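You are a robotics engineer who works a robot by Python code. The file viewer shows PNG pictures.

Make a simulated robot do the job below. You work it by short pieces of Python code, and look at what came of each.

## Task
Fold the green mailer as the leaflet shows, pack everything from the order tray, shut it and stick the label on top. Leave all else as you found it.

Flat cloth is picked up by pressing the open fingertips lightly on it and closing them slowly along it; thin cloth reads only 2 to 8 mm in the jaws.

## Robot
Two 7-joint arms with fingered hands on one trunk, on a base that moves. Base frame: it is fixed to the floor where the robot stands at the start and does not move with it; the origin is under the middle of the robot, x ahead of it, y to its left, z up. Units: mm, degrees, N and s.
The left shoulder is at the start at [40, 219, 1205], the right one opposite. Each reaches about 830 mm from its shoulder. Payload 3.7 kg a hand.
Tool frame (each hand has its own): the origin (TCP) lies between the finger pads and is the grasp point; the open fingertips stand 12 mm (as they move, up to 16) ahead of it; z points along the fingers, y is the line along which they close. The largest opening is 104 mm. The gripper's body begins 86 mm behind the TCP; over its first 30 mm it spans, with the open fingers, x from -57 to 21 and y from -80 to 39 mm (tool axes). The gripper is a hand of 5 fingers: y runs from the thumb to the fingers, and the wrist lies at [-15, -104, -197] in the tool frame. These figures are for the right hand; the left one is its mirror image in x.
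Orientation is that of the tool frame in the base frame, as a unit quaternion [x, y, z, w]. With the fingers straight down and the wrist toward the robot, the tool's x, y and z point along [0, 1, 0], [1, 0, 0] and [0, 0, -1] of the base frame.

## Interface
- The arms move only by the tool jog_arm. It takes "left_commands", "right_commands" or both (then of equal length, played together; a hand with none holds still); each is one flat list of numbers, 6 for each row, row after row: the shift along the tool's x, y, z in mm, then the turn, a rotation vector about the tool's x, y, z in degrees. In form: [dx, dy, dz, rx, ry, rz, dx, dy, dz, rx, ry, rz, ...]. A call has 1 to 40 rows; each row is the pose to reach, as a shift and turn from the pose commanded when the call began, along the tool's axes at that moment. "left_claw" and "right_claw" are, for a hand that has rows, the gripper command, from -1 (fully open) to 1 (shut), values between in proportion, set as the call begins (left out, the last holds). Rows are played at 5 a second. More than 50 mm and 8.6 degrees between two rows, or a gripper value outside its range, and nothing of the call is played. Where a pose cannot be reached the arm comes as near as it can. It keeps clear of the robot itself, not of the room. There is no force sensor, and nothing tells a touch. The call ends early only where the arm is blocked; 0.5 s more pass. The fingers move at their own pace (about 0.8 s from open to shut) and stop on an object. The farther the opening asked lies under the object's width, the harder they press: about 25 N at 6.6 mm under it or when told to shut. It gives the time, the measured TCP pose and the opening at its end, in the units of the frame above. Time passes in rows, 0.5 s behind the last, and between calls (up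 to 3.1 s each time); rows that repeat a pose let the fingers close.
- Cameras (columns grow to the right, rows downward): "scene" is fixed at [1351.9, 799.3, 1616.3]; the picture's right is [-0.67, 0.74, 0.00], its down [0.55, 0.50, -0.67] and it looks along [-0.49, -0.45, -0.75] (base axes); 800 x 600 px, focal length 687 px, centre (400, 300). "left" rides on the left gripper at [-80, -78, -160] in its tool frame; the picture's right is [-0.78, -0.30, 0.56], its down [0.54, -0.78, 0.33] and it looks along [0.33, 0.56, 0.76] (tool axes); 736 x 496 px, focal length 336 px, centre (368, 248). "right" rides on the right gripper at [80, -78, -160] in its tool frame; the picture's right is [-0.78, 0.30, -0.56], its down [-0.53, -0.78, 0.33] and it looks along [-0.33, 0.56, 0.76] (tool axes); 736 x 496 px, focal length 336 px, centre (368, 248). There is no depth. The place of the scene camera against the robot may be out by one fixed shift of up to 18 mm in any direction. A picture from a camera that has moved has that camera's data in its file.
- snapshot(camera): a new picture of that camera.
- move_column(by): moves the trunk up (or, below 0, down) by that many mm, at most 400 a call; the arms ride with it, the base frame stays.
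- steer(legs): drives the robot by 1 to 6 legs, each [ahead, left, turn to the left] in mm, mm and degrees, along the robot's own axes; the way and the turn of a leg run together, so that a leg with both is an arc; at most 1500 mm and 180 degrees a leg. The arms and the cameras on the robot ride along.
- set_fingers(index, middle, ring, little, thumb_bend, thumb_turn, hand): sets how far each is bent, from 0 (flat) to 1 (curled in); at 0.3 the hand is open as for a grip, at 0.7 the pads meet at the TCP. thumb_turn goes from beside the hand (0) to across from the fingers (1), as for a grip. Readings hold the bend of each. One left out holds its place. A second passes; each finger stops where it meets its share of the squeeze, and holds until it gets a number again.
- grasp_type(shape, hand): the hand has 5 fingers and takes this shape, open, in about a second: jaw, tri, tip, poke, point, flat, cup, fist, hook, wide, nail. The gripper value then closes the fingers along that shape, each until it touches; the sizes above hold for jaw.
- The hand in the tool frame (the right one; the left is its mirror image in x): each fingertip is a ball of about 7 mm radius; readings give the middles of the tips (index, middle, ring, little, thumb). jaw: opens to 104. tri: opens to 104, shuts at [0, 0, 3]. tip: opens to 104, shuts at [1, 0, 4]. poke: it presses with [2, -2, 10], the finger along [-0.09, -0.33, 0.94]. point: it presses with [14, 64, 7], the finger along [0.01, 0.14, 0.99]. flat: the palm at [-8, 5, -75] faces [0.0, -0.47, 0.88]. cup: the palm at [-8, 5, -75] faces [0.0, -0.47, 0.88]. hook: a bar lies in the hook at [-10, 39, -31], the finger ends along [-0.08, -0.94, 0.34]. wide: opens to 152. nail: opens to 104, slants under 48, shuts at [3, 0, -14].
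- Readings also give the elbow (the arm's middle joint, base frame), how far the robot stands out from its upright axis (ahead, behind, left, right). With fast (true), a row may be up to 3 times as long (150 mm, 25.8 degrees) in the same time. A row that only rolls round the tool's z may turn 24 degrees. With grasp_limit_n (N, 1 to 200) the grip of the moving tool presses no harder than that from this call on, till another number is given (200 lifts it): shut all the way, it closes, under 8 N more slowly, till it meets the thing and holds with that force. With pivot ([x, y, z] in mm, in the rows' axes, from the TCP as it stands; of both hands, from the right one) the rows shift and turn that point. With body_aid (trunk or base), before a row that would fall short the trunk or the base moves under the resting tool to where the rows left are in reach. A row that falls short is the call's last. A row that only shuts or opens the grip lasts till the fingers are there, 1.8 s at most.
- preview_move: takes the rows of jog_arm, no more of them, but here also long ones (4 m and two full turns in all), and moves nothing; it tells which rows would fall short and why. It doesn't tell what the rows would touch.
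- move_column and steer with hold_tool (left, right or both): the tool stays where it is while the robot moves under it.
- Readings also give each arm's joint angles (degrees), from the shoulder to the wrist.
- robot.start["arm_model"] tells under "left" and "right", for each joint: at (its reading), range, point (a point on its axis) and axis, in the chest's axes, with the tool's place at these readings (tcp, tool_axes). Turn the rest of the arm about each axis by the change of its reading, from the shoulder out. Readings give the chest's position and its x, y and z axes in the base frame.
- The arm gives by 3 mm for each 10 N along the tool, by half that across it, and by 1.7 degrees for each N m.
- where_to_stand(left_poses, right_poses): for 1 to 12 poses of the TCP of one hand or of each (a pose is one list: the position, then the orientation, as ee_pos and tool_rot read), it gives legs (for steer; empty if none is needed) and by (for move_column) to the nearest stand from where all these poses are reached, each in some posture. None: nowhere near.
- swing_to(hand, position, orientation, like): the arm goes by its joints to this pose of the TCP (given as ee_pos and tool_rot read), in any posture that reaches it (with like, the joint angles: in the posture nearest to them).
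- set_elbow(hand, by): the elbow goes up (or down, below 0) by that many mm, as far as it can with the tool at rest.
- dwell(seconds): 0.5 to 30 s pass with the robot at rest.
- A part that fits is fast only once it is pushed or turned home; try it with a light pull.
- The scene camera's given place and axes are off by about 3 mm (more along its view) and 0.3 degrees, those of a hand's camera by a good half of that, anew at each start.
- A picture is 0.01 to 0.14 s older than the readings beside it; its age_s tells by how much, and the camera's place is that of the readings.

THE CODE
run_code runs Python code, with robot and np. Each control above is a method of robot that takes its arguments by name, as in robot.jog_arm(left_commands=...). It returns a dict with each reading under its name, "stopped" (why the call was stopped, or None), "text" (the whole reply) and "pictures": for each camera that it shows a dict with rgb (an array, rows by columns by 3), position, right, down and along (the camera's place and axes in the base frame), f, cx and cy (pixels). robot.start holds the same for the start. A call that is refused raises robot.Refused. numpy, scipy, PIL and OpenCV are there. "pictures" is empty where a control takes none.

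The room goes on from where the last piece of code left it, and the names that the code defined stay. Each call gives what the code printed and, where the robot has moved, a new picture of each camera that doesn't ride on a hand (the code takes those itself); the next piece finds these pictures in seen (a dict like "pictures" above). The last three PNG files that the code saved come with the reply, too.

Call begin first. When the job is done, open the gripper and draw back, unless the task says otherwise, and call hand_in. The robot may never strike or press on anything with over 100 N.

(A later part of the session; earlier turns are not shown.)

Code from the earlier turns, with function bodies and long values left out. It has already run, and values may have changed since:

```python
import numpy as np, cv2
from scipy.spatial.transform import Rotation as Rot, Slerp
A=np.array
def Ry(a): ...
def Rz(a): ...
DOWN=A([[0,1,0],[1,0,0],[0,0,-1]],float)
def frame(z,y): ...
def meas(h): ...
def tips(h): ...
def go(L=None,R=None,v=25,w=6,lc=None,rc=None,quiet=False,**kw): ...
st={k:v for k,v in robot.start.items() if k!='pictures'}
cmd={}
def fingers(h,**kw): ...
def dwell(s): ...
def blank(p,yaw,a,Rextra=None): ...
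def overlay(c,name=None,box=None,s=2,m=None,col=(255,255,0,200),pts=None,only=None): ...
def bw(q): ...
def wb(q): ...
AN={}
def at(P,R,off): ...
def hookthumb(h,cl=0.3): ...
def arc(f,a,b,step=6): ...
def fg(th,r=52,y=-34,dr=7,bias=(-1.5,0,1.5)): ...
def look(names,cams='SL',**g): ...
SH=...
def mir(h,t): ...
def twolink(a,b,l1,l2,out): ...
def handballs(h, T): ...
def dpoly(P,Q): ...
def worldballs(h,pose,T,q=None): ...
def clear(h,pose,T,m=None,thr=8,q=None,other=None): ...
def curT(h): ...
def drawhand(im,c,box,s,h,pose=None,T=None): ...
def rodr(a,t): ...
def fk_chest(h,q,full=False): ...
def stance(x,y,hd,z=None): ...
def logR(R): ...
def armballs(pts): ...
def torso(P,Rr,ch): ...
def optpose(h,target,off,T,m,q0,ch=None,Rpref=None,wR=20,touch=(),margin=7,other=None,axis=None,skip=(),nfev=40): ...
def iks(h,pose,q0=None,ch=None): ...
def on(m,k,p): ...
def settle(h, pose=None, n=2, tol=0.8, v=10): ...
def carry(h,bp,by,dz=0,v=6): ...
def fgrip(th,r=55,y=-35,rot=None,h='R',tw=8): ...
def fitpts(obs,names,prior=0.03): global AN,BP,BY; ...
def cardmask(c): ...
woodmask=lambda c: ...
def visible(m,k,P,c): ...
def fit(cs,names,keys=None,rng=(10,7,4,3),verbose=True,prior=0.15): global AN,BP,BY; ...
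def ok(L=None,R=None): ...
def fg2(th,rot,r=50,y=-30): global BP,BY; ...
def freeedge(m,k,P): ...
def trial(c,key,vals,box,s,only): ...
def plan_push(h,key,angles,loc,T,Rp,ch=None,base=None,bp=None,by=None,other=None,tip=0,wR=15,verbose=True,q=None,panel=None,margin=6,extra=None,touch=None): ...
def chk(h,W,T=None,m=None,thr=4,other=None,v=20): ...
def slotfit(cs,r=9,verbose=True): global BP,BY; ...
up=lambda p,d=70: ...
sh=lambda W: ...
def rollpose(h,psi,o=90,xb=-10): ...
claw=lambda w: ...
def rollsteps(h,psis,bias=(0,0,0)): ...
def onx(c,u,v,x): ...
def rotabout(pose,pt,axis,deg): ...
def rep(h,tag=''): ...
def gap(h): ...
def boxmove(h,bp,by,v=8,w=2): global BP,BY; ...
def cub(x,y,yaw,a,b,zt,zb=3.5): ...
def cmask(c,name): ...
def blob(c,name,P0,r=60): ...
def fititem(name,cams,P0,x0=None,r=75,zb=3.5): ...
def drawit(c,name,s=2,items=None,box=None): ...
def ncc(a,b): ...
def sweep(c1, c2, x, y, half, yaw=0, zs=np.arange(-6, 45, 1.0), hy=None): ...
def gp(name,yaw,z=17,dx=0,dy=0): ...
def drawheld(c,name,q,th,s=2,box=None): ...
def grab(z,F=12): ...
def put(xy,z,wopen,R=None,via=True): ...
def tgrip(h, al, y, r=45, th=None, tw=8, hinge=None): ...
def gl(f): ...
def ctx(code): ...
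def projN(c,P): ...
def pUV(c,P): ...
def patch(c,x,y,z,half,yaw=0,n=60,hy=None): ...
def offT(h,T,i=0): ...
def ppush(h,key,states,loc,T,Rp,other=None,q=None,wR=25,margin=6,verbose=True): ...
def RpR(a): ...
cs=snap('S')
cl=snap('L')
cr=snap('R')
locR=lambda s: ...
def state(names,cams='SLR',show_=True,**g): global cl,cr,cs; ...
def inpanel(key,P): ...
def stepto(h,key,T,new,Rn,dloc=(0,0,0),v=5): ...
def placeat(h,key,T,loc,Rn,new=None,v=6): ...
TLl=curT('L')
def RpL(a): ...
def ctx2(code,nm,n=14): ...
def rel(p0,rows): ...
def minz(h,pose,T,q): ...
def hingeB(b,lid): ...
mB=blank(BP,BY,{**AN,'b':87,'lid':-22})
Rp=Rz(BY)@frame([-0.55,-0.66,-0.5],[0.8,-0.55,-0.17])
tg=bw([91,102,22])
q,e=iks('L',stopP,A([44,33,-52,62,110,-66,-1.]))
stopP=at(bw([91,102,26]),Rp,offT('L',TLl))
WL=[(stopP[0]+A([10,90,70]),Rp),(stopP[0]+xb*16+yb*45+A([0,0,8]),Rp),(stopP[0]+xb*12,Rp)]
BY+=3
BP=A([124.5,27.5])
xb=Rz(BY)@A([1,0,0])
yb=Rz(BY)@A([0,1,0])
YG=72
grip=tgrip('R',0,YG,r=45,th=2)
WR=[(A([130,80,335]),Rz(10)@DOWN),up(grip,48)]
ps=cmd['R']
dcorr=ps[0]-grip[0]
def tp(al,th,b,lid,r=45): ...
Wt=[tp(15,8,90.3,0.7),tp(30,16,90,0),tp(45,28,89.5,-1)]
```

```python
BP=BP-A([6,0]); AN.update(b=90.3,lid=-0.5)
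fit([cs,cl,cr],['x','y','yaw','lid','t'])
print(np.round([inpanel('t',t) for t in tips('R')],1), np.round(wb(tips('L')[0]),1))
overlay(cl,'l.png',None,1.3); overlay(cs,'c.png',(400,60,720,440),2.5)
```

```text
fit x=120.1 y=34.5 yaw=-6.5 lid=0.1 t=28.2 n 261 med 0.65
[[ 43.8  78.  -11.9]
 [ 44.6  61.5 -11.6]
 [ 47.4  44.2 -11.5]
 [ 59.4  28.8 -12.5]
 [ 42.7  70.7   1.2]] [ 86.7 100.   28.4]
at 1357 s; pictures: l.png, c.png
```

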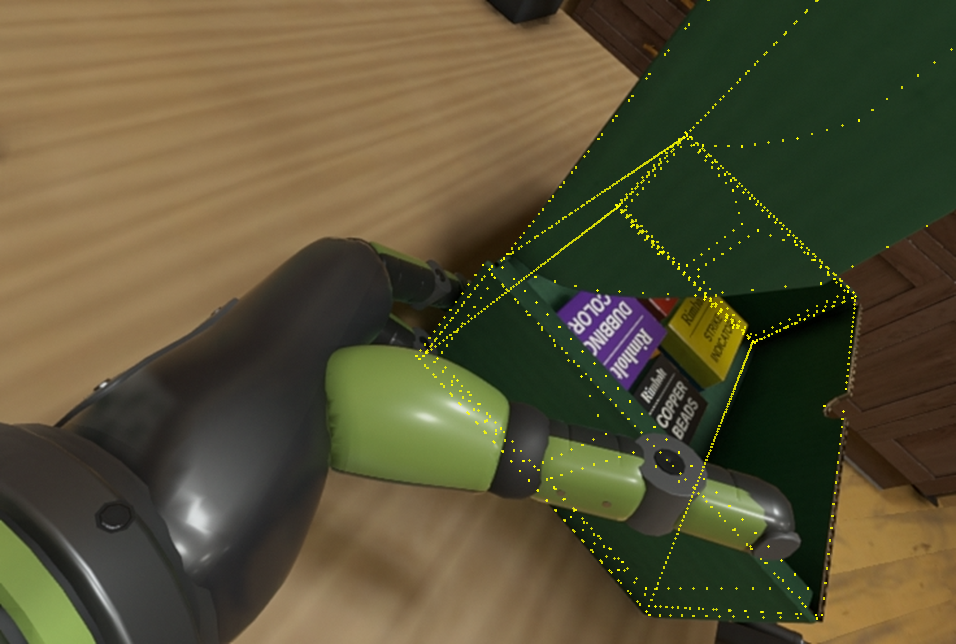

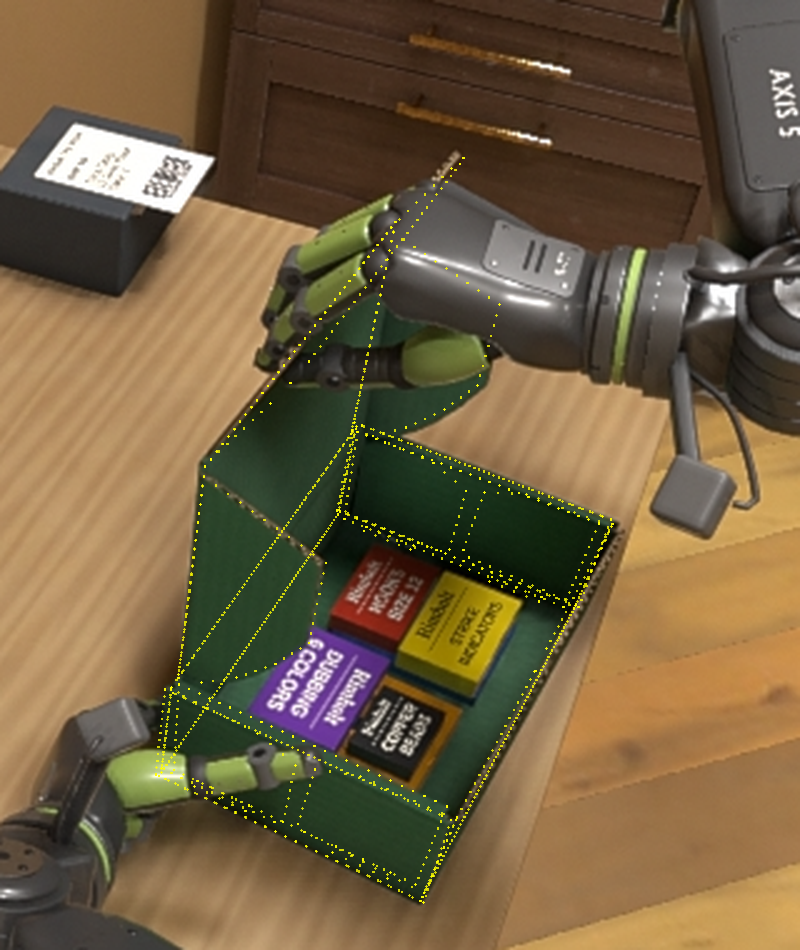

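```python
BP=A([119,34.5]); BY=-7.1; AN.update(lid=-0.3,t=28.5)
xb=Rz(BY)@A([1,0,0]); yb=Rz(BY)@A([0,1,0])
def tuckmove(dal,new,n=4,lift=0):
    p0,R0=cmd['R']; off=A([0,0,4.]); tip0=p0+R0@off
    pm,Rm=meas('R'); loc=inpanel('t',pm+Rm@off); W_=[]
    for s in np.linspace(0,1,n+1)[1:]:
        a=dict(AN); a.update({k:AN[k]+(v-AN[k])*s for k,v in new.items()})
        D=on(blank(BP,BY,a),'t',loc)-on(blank(BP,BY,AN),'t',loc)
        Rn=Rot.from_rotvec(-yb*np.radians(dal*s)).as_matrix()@R0
        W_.append(at(tip0+D+A([0,0,lift*s]),Rn,off))
    return W_
Wt=tuckmove(22,{'t':62,'lid':-2},lift=0.7)
print(np.round(Wt[-1][1][:,2],2)); print(ok(R=Wt)[:100])
go(R=Wt,v=5,w=3)
state(['x','y','yaw','lid','t'],t=62,lid=-2)
print(np.round([inpanel('t',t) for t in tips('R')],1), np.round(wb(tips('L')[0]),1))
```

```text
[ 0.92 -0.06 -0.39]
every row is in reach right fingertips at the last pose, as now bent (base frame): [[793.0, 480.0, 1
R p [174.1  99.3 268. ] err [-1.8  2.   4.4] 0.1deg w 0.2 q [81, 6, -113, 116, -27, -116, 93]
fit x=119.2 y=30.9 yaw=-7.3 lid=-1.3 t=50.3 n 281 med 0.61
[[45.3 82.8 -5.2]
 [45.8 65.5 -6.2]
 [48.5 48.7 -5.7]
 [60.8 34.7 -6.3]
 [44.2 74.9  6.3]] [ 85.9 104.6  28.5]
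at 1359 s; pictures: scene, l.png, r.png, c.png
```

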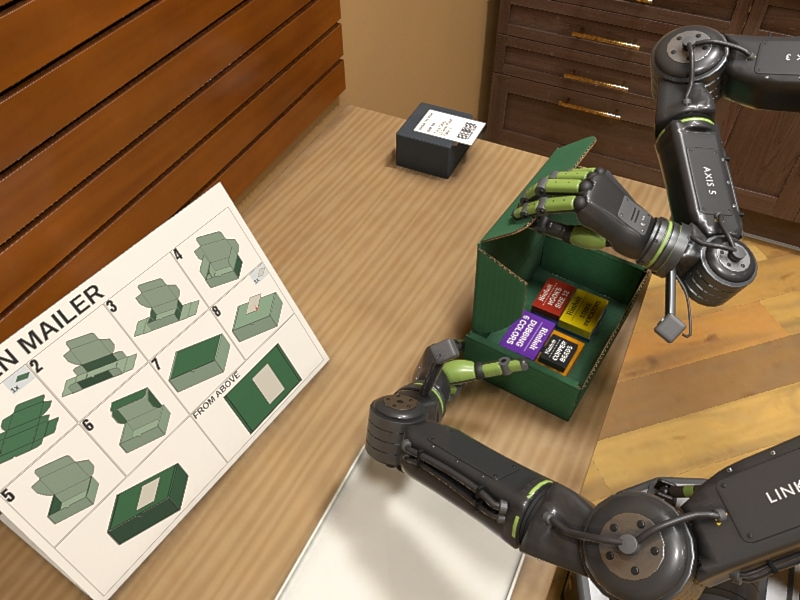

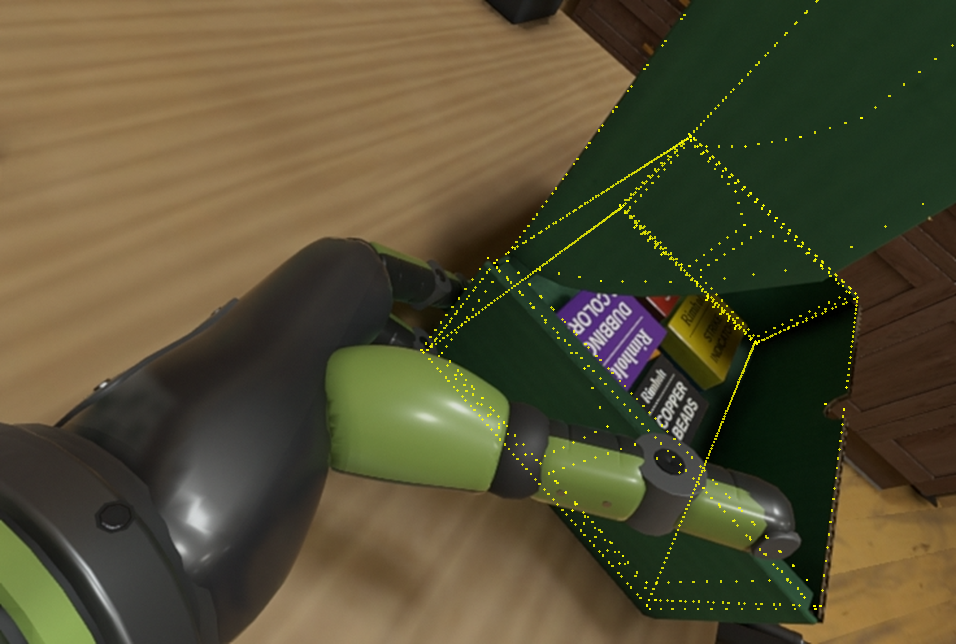

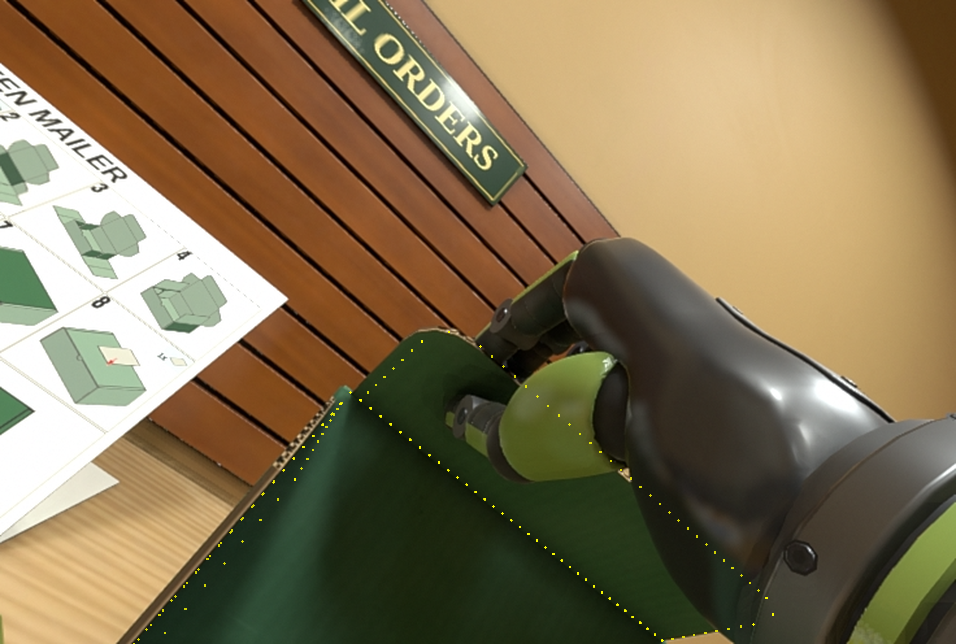

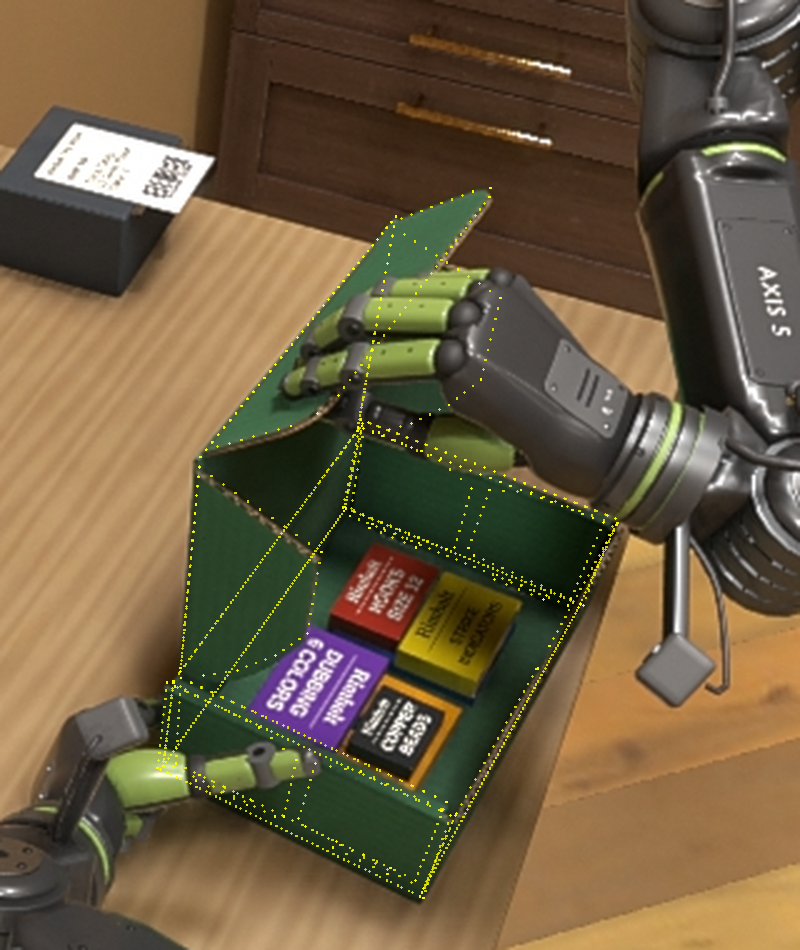

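```python
BP=A([119,33]); BY=-7.2
xb=Rz(BY)@A([1,0,0]); yb=Rz(BY)@A([0,1,0])
Wt=tuckmove(10,{'t':72,'lid':-11,'b':88.3},lift=2.0)
print(ok(R=Wt)[:300])
go(R=Wt,v=5,w=3)
state(['y','yaw','b','lid','t'],t=72,lid=-11,b=88.3)
print(np.round([inpanel('t',t) for t in tips('R')],1), np.round(wb(tips('L')[0]),1))
```

```text
every row is in reach right fingertips at the last pose, as now bent (base frame): [[798.0, 451.0, 1062.0], [781.0, 448.0, 1063.0], [765.0, 448.0, 1064.0], [748.0, 455.0, 1070.0], [790.0, 455.0, 1051.0]]
R p [204.9  96.  257.1] err [-1.5  2.5  2.3] 0.4deg w 0.2 q [70, 10, -109, 107, -47, -105, 89]
fit y=29.6 yaw=-7.4 b=83.5 lid=-3.7 t=69.5 n 216 med 0.39
[[45.2 85.8 -4.4]
 [45.4 68.  -5.2]
 [48.  50.  -4.9]
 [59.8 36.7 -5.9]
 [42.5 75.3  6.8]] [ 87.1 105.5  27.7]
at 1361 s; pictures: scene, l.png, r.png, c.png
```

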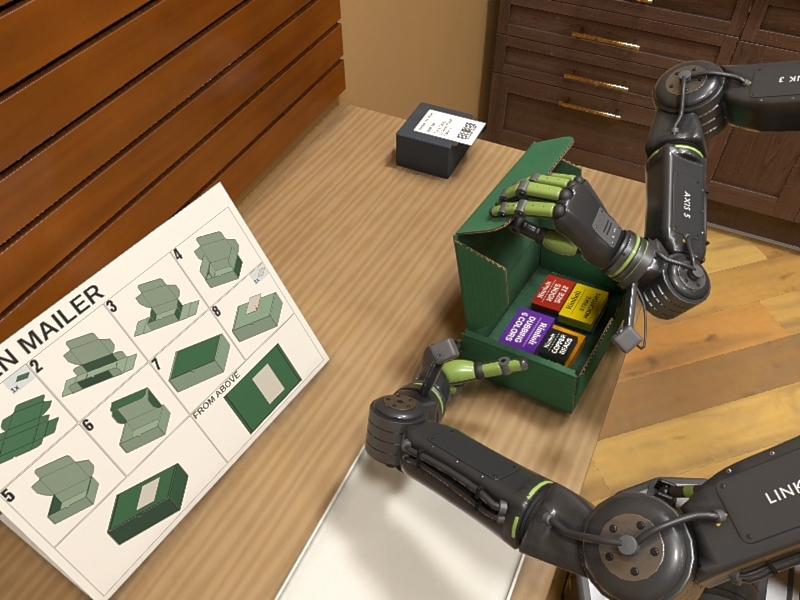

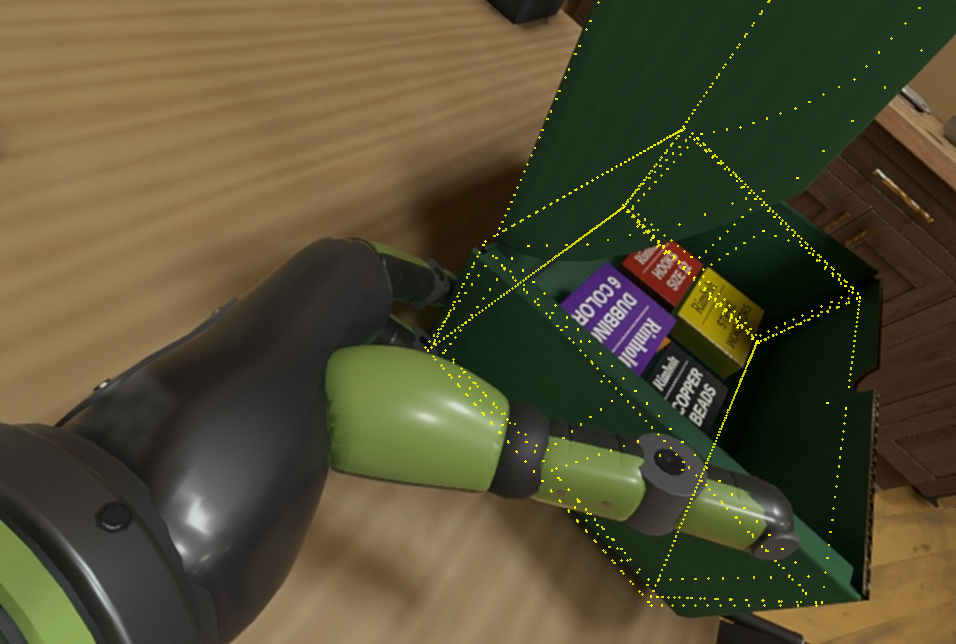

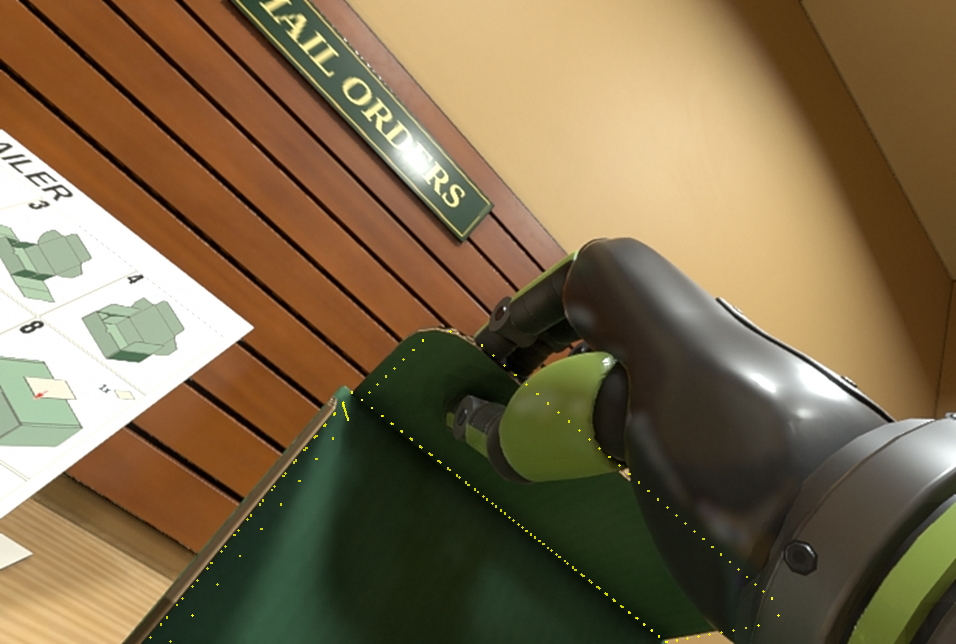

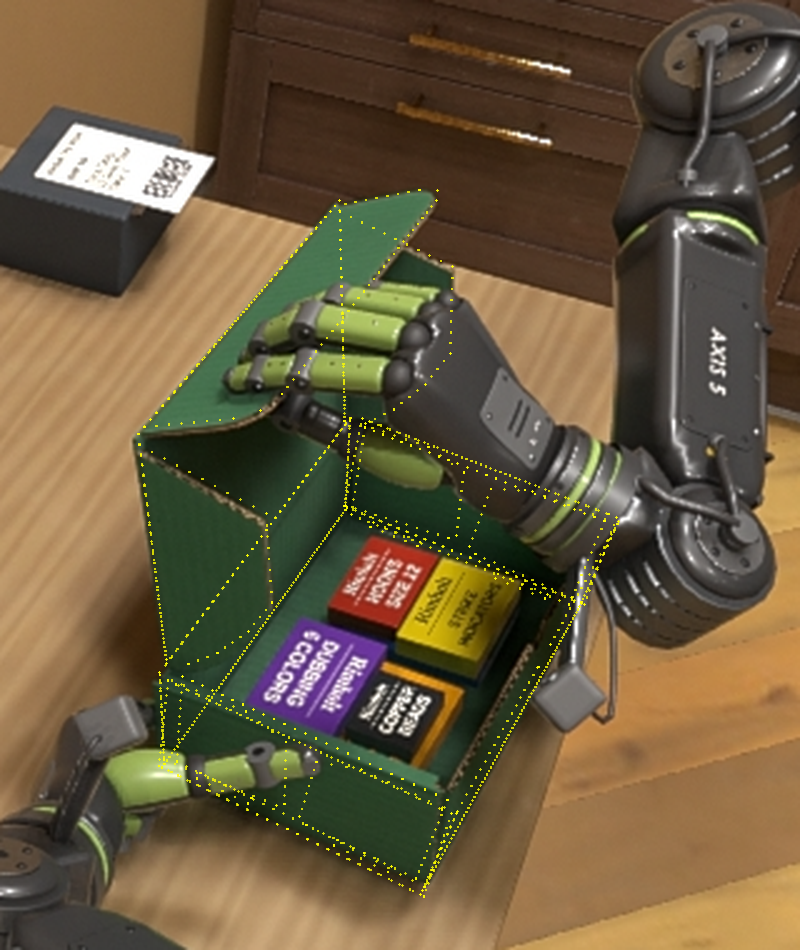

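```python
Wt=tuckmove(10,{'t':70,'lid':1.5,'b':88},lift=1.0,n=5)
print(ok(R=Wt)[:300]); print(np.round(Wt[-1][1][:,2],2))
print(clear('R',Wt[-1],SH['jaw'](2),blank(BP,BY,{**AN,'t':70,'lid':1.5,'b':88}),15,iks('R',Wt[-1])[0]))
go(R=Wt,v=4,w=2)
state(['x','y','yaw','lid','t'],t=70,lid=1.5,b=88)
print(np.round([inpanel('t',t) for t in tips('R')],1), np.round(wb(tips('L')[0]),1)); print(np.round(curT('R'),1), st['right_bend'])
```

```text
every row is in reach right fingertips at the last pose, as now bent (base frame): [[793.0, 489.0, 1059.0], [776.0, 486.0, 1060.0], [757.0, 485.0, 1061.0], [741.0, 493.0, 1065.0], [783.0, 489.0, 1048.0]]
[ 1.   -0.07 -0.05]
t/indM:-5 t/indT:-5 t/midT:-1 t/midM:1 t/litM:2 t/rinT:2 t/litT:3 t/thT:3 t/indP:4
R p [169.6  99.6 252.8] err [-0.8  1.4  1.7] 0.2deg w 0.2 q [54, 12, -101, 104, -72, -98, 80]
fit x=118.9 y=27.0 yaw=-6.5 lid=0.9 t=73.1 n 250 med 0.63
[[43.4 86.3 -7.1]
 [44.2 67.9 -8.6]
 [47.7 50.6 -7. ]
 [60.6 37.4 -8.4]
 [42.8 76.2  4.4]] [ 85.3 107.   27.1]
[[  6.8   8.    5.5]
 [-11.5   6.1   4.3]
 [-28.2   2.1  -0.2]
 [-41.5   4.2 -12.9]
 [ -0.8  -5.    2.7]] [0.68, 0.7, 0.71, 0.72, 0.71, 1.0]
at 1364 s; pictures: scene, l.png, r.png, c.png
```

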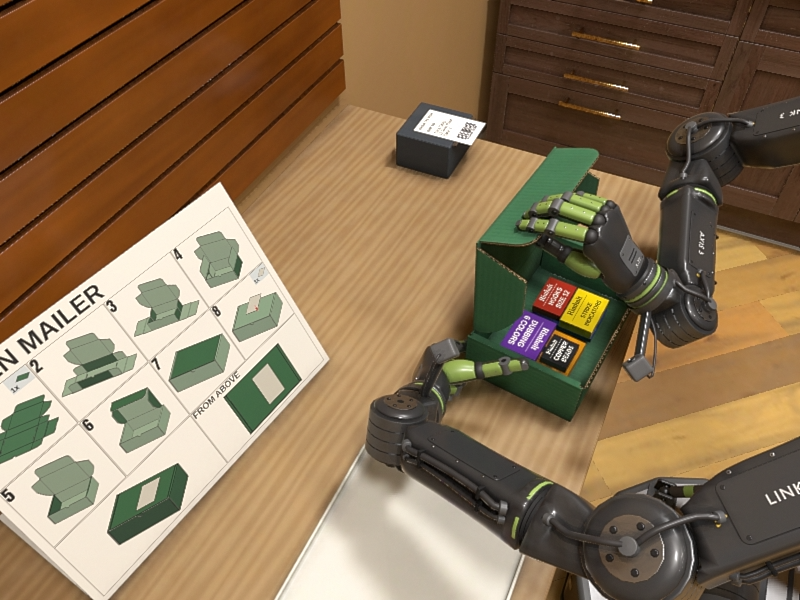

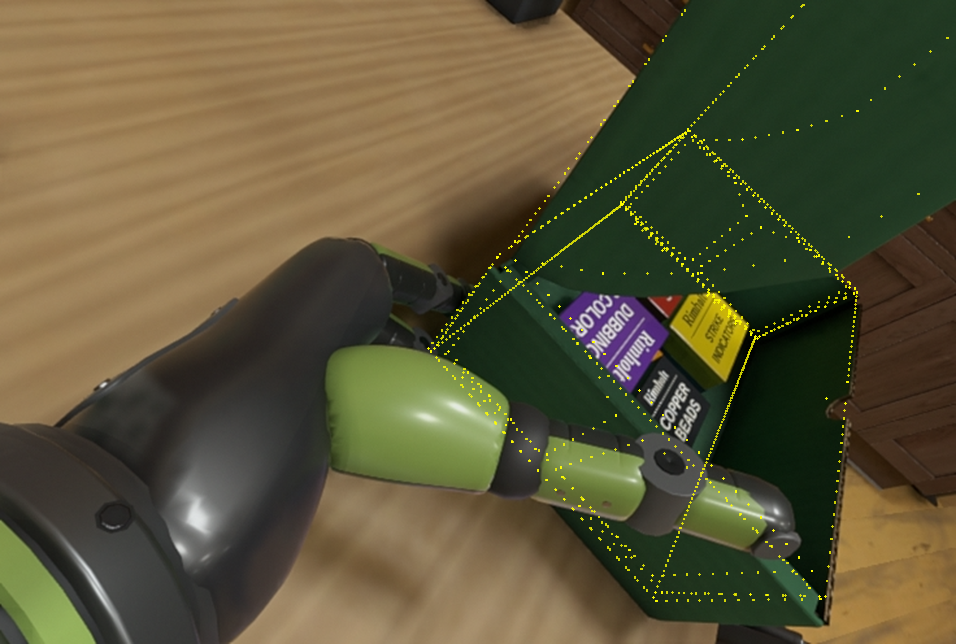

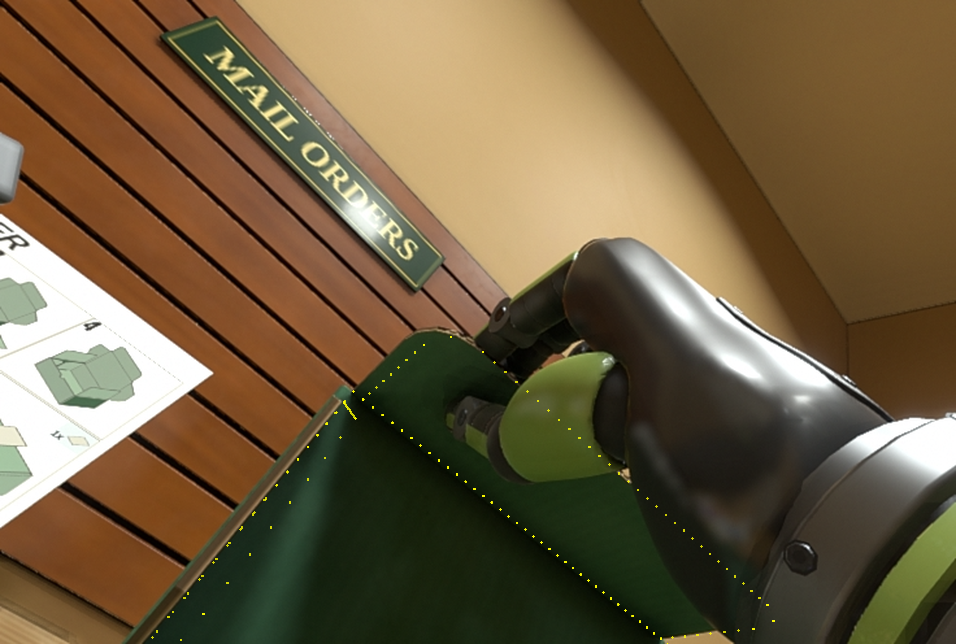

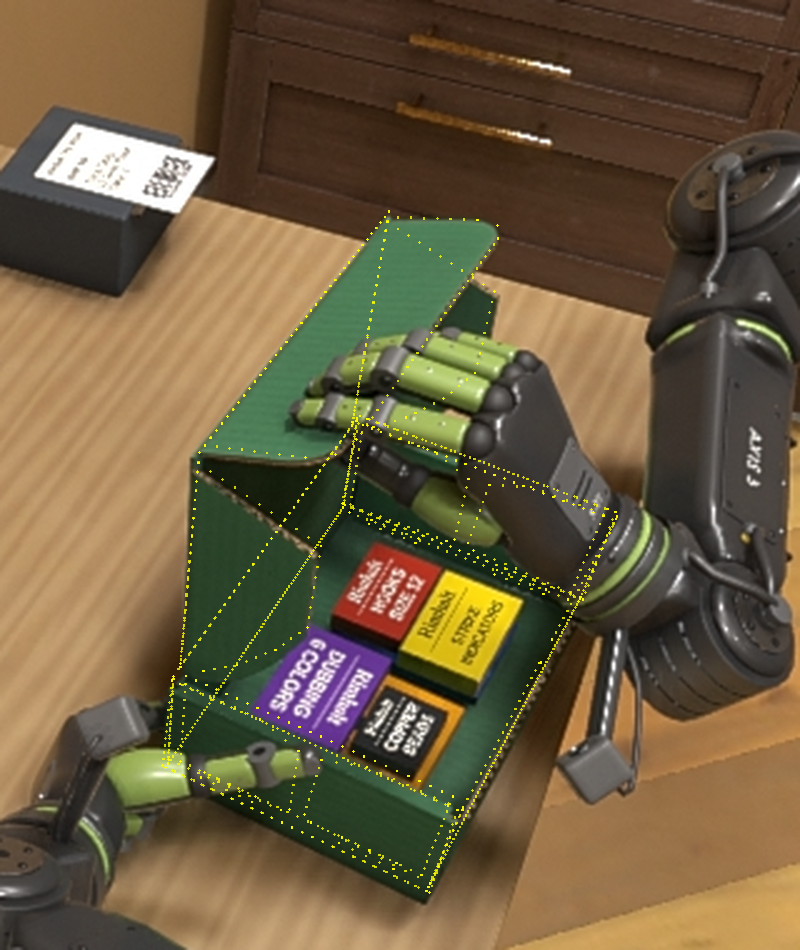

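```python
fingers('R',thumb_bend=0.35)
print(np.round(curT('R'),1), st['right_bend'])
BP=A([118.5,32]); BY=-6.8
state(['x','y','yaw','b','lid','t'],t=68,lid=2,b=89)
print(np.round([inpanel('t',t) for t in tips('R')],1), np.round(wb(tips('L')[0]),1))
```

```text
[[  6.4   7.9   3.9]
 [-10.7   5.6   3.6]
 [-28.3   2.8  -0.5]
 [-41.5   4.2 -12.9]
 [ -7.2 -50.9   2.9]] [0.68, 0.7, 0.71, 0.72, 0.35, 1.0]
fit x=117.4 y=27.5 yaw=-6.6 b=90.9 lid=2.2 t=63.9 n 267 med 0.45
[[ 29.5  85.   -9.7]
 [ 29.4  67.8 -10.8]
 [ 32.7  49.8 -10.3]
 [ 45.2  36.6  -9.9]
 [ 10.7  60.4  42.1]] [ 85.2 106.7  28.3]
at 1365 s; pictures: scene, l.png, r.png, c.png
```

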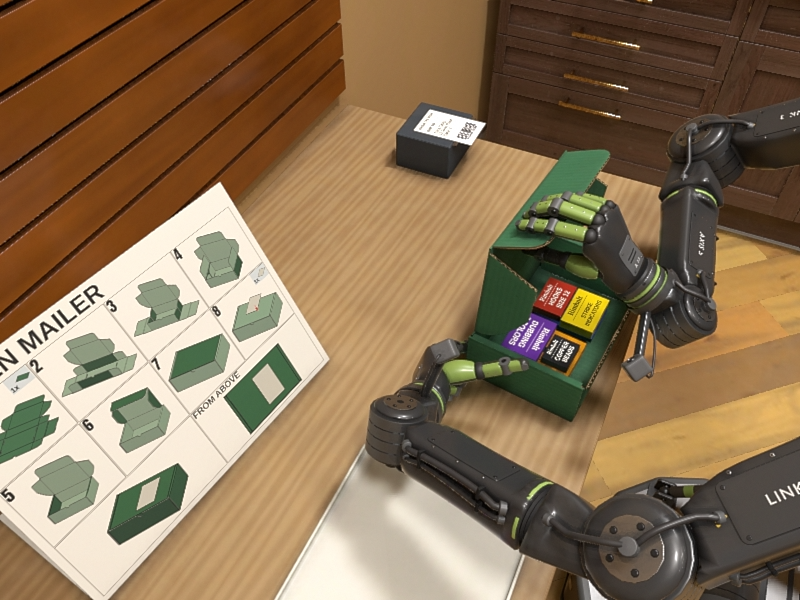

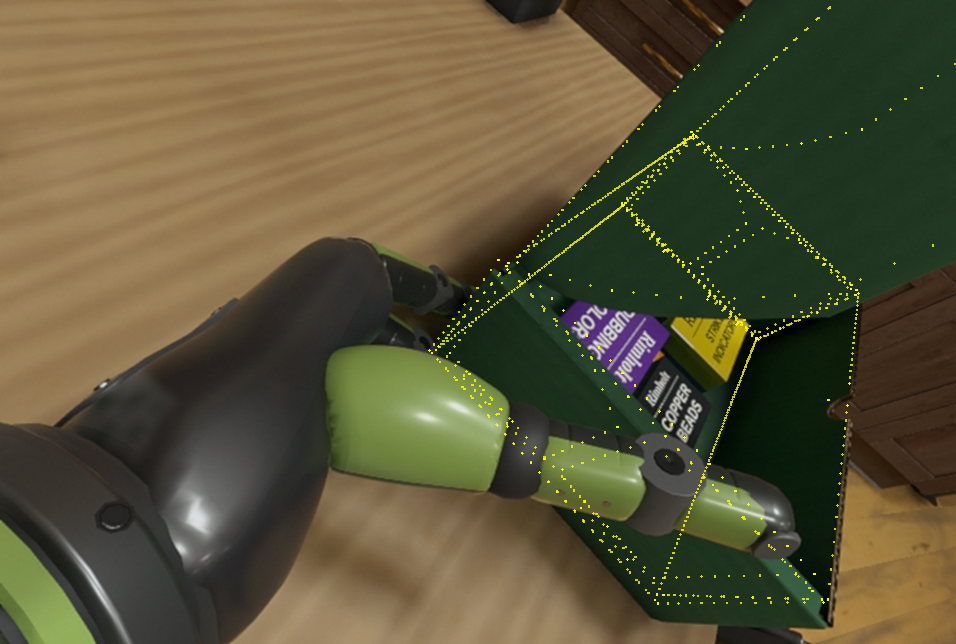

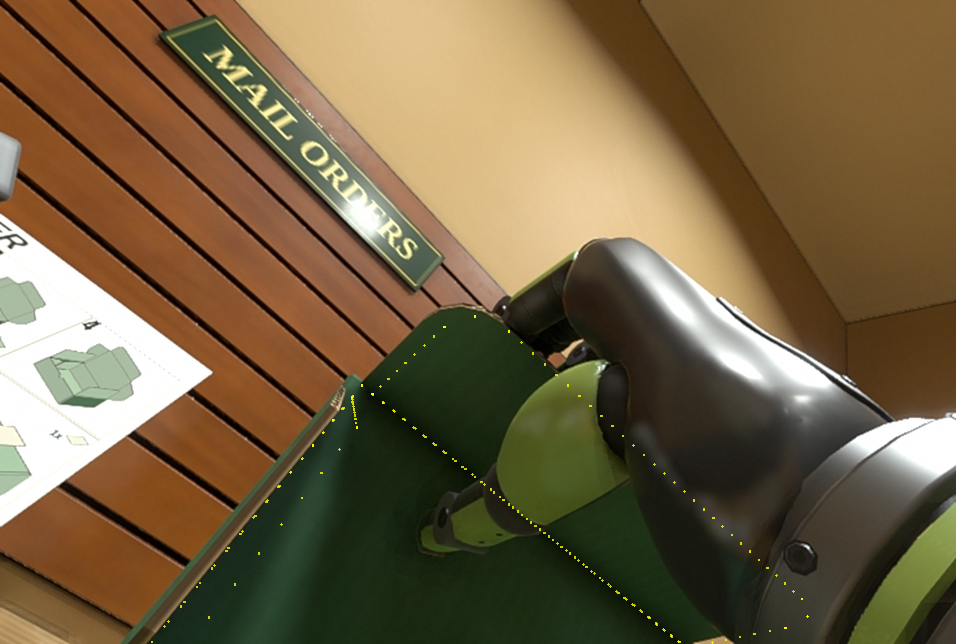

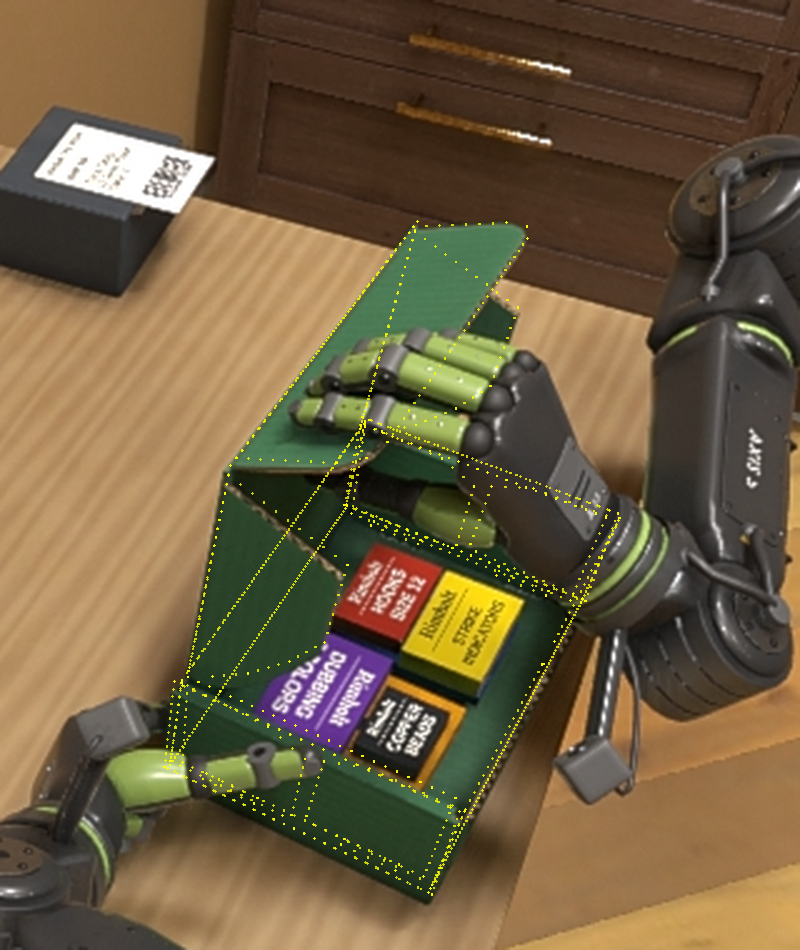

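```python
p,R=cmd['R']
go(R=[(p+A([-18,0,22]),R)],v=8)
p,R=cmd['R']
Rn=Rot.from_rotvec(-yb*np.radians(-25)).as_matrix()@R
go(R=[(p+A([-22,0,18]),Rn)],v=10,w=4)
dwell(0.5)
BP=A([117.5,32]); BY=-6.7
state(['x','y','yaw','b','lid','t'],t=48,lid=1,b=90)
print(np.round([inpanel('t',t) for t in tips('R')],1), np.round(wb(tips('L')[0]),1))
```

```text
R p [151.3  98.9 274. ] err [-1.1  0.7  0.9] 0.3deg w 46.0 q [52, 12, -98, 110, -74, -96, 74]
R p [129.3  99.8 292.1] err [-1.1  1.6  1. ] 0.3deg w 46.9 q [47, 7, -82, 126, -51, -101, 55]
fit x=117.6 y=30.2 yaw=-6.2 b=91.7 lid=1.9 t=46.5 n 339 med 0.47
[[81.6 78.4 -6.8]
 [81.3 61.2 -7.8]
 [84.7 43.2 -7.6]
 [97.1 30.  -8.9]
 [69.3 53.5 48.4]] [ 84.1 104.8  27.6]
at 1368 s; pictures: scene, l.png, r.png, c.png
```

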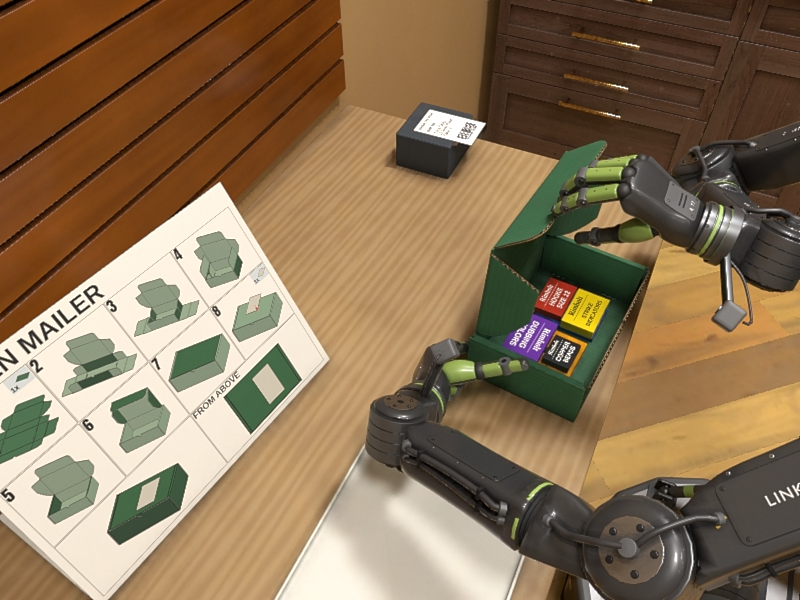

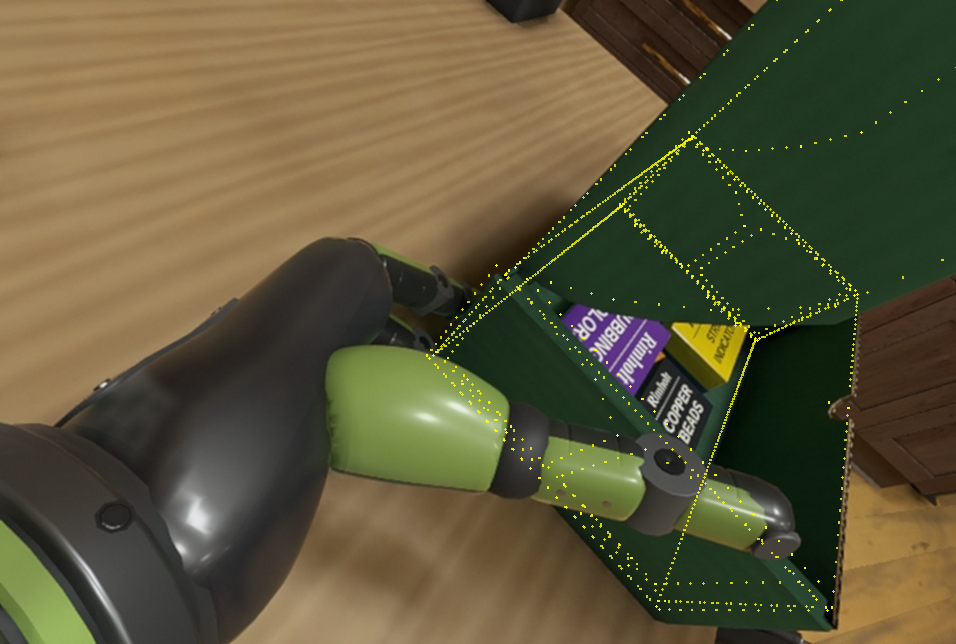

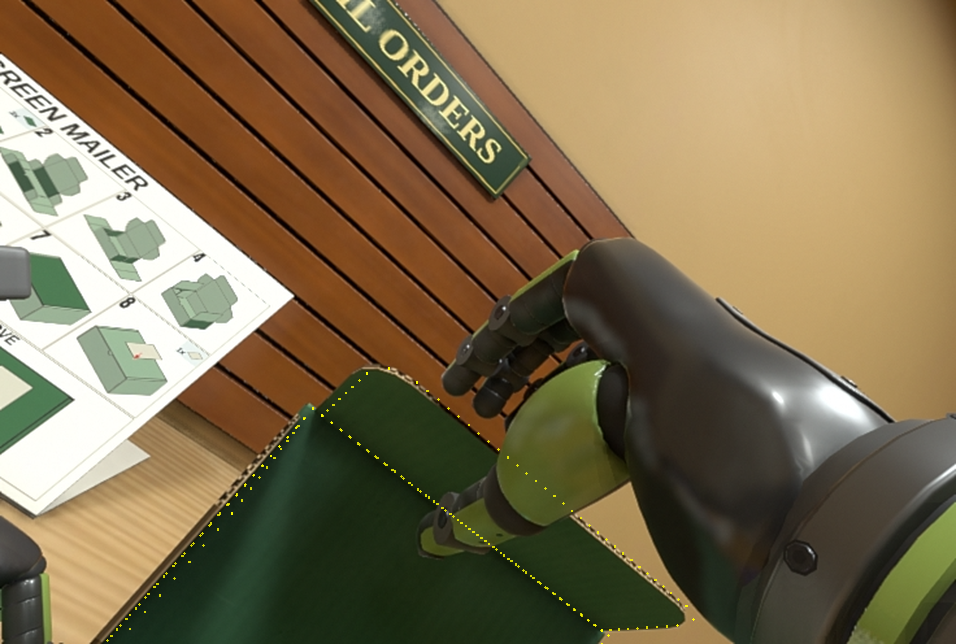

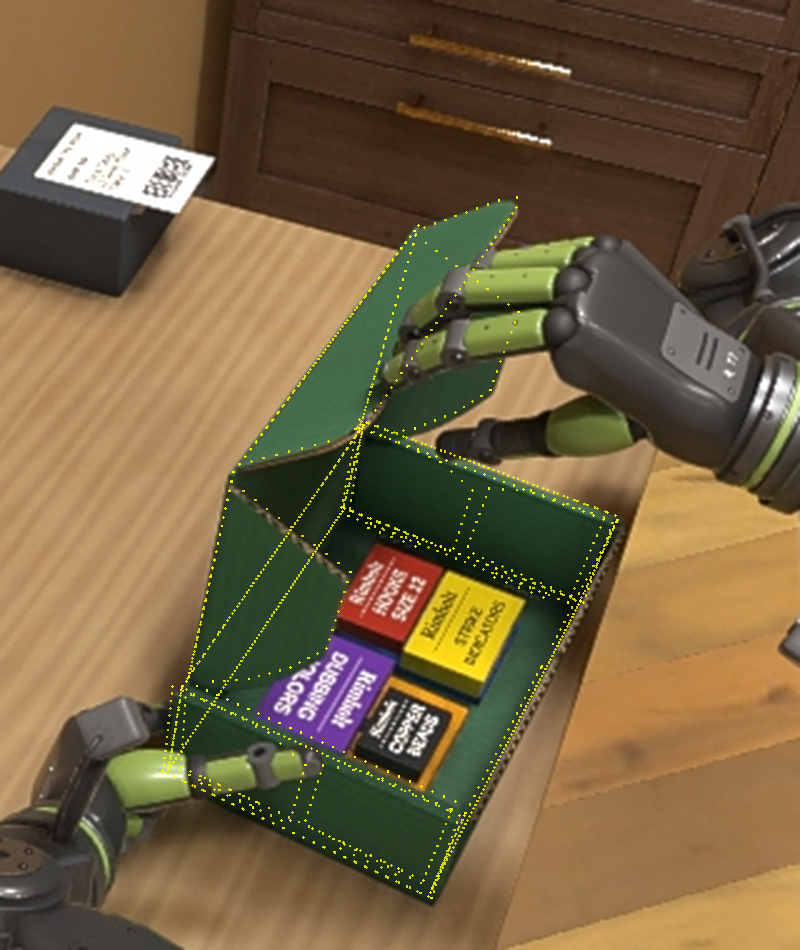

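```python
BP=A([116.5,32.5]); BY=-6.4; AN.update(b=91.3,lid=1.8,t=47)
xb=Rz(BY)@A([1,0,0]); yb=Rz(BY)@A([0,1,0])
Tj=curT('R'); offj=(Tj[0]+Tj[1])/2
def Ral(al,tw=8): return Rz(BY)@Ry(-al)@DOWN@Rz(-tw)
def tpush(lid,t,r,al,n=-8.5,b=None,y=72):
    a={**AN,'lid':lid,'t':t}; 
    if b is not None: a['b']=b
    return at(on(blank(BP,BY,a),'t',[r,y,n]),Ral(al),offj)
W0=[tpush(1.8,47,80,58,n=-22),tpush(1.8,47,60,58,n=-18),tpush(1.8,47,60,58)]
W1=[tpush(8,50,59,58),tpush(16,53,58,57),tpush(24,58,56,56),tpush(28,66,55,55)]
W2=[tpush(30,76,53,54,b=90),tpush(32,86,51,52,b=89),tpush(34,98,49,50,b=88)]
print(ok(R=W0+W1+W2)[:300])
go(R=W0,v=8,w=3)
go(R=W1,v=6,w=3)
state(['x','y','yaw','b','lid','t'],t=64,lid=28)
print(np.round([inpanel('t',t) for t in tips('R')],1), np.round(wb(tips('L')[0]),1))
```

```text
every row is in reach right fingertips at the last pose, as now bent (base frame): [[777.0, 582.0, 991.0], [759.0, 579.0, 992.0], [741.0, 578.0, 993.0], [727.0, 584.0, 1004.0], [748.0, 615.0, 948.0]]
R p [146.8 103.6 280.3] err [-0.8  0.9  0.5] 0.1deg w 46.9 q [46, 4, -79, 121, -49, -102, 55]
R p [ 61.2 112.5 219.4] err [-2.2  0.4  1.1] 0.1deg w 47.7 q [23, 1, -83, 123, -69, -97, 51]
fit x=117.4 y=34.5 yaw=-6.8 b=93.0 lid=24.5 t=68.6 n 403 med 0.75
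[[ 59.   79.8  -8.1]
 [ 59.2  61.4  -9.5]
 [ 63.9  43.2 -11. ]
 [ 71.   30.3 -21.5]
 [ 98.9  56.   34.8]] [ 85.3 101.3  27. ]
at 1375 s; pictures: scene, l.png, r.png, c.png
```

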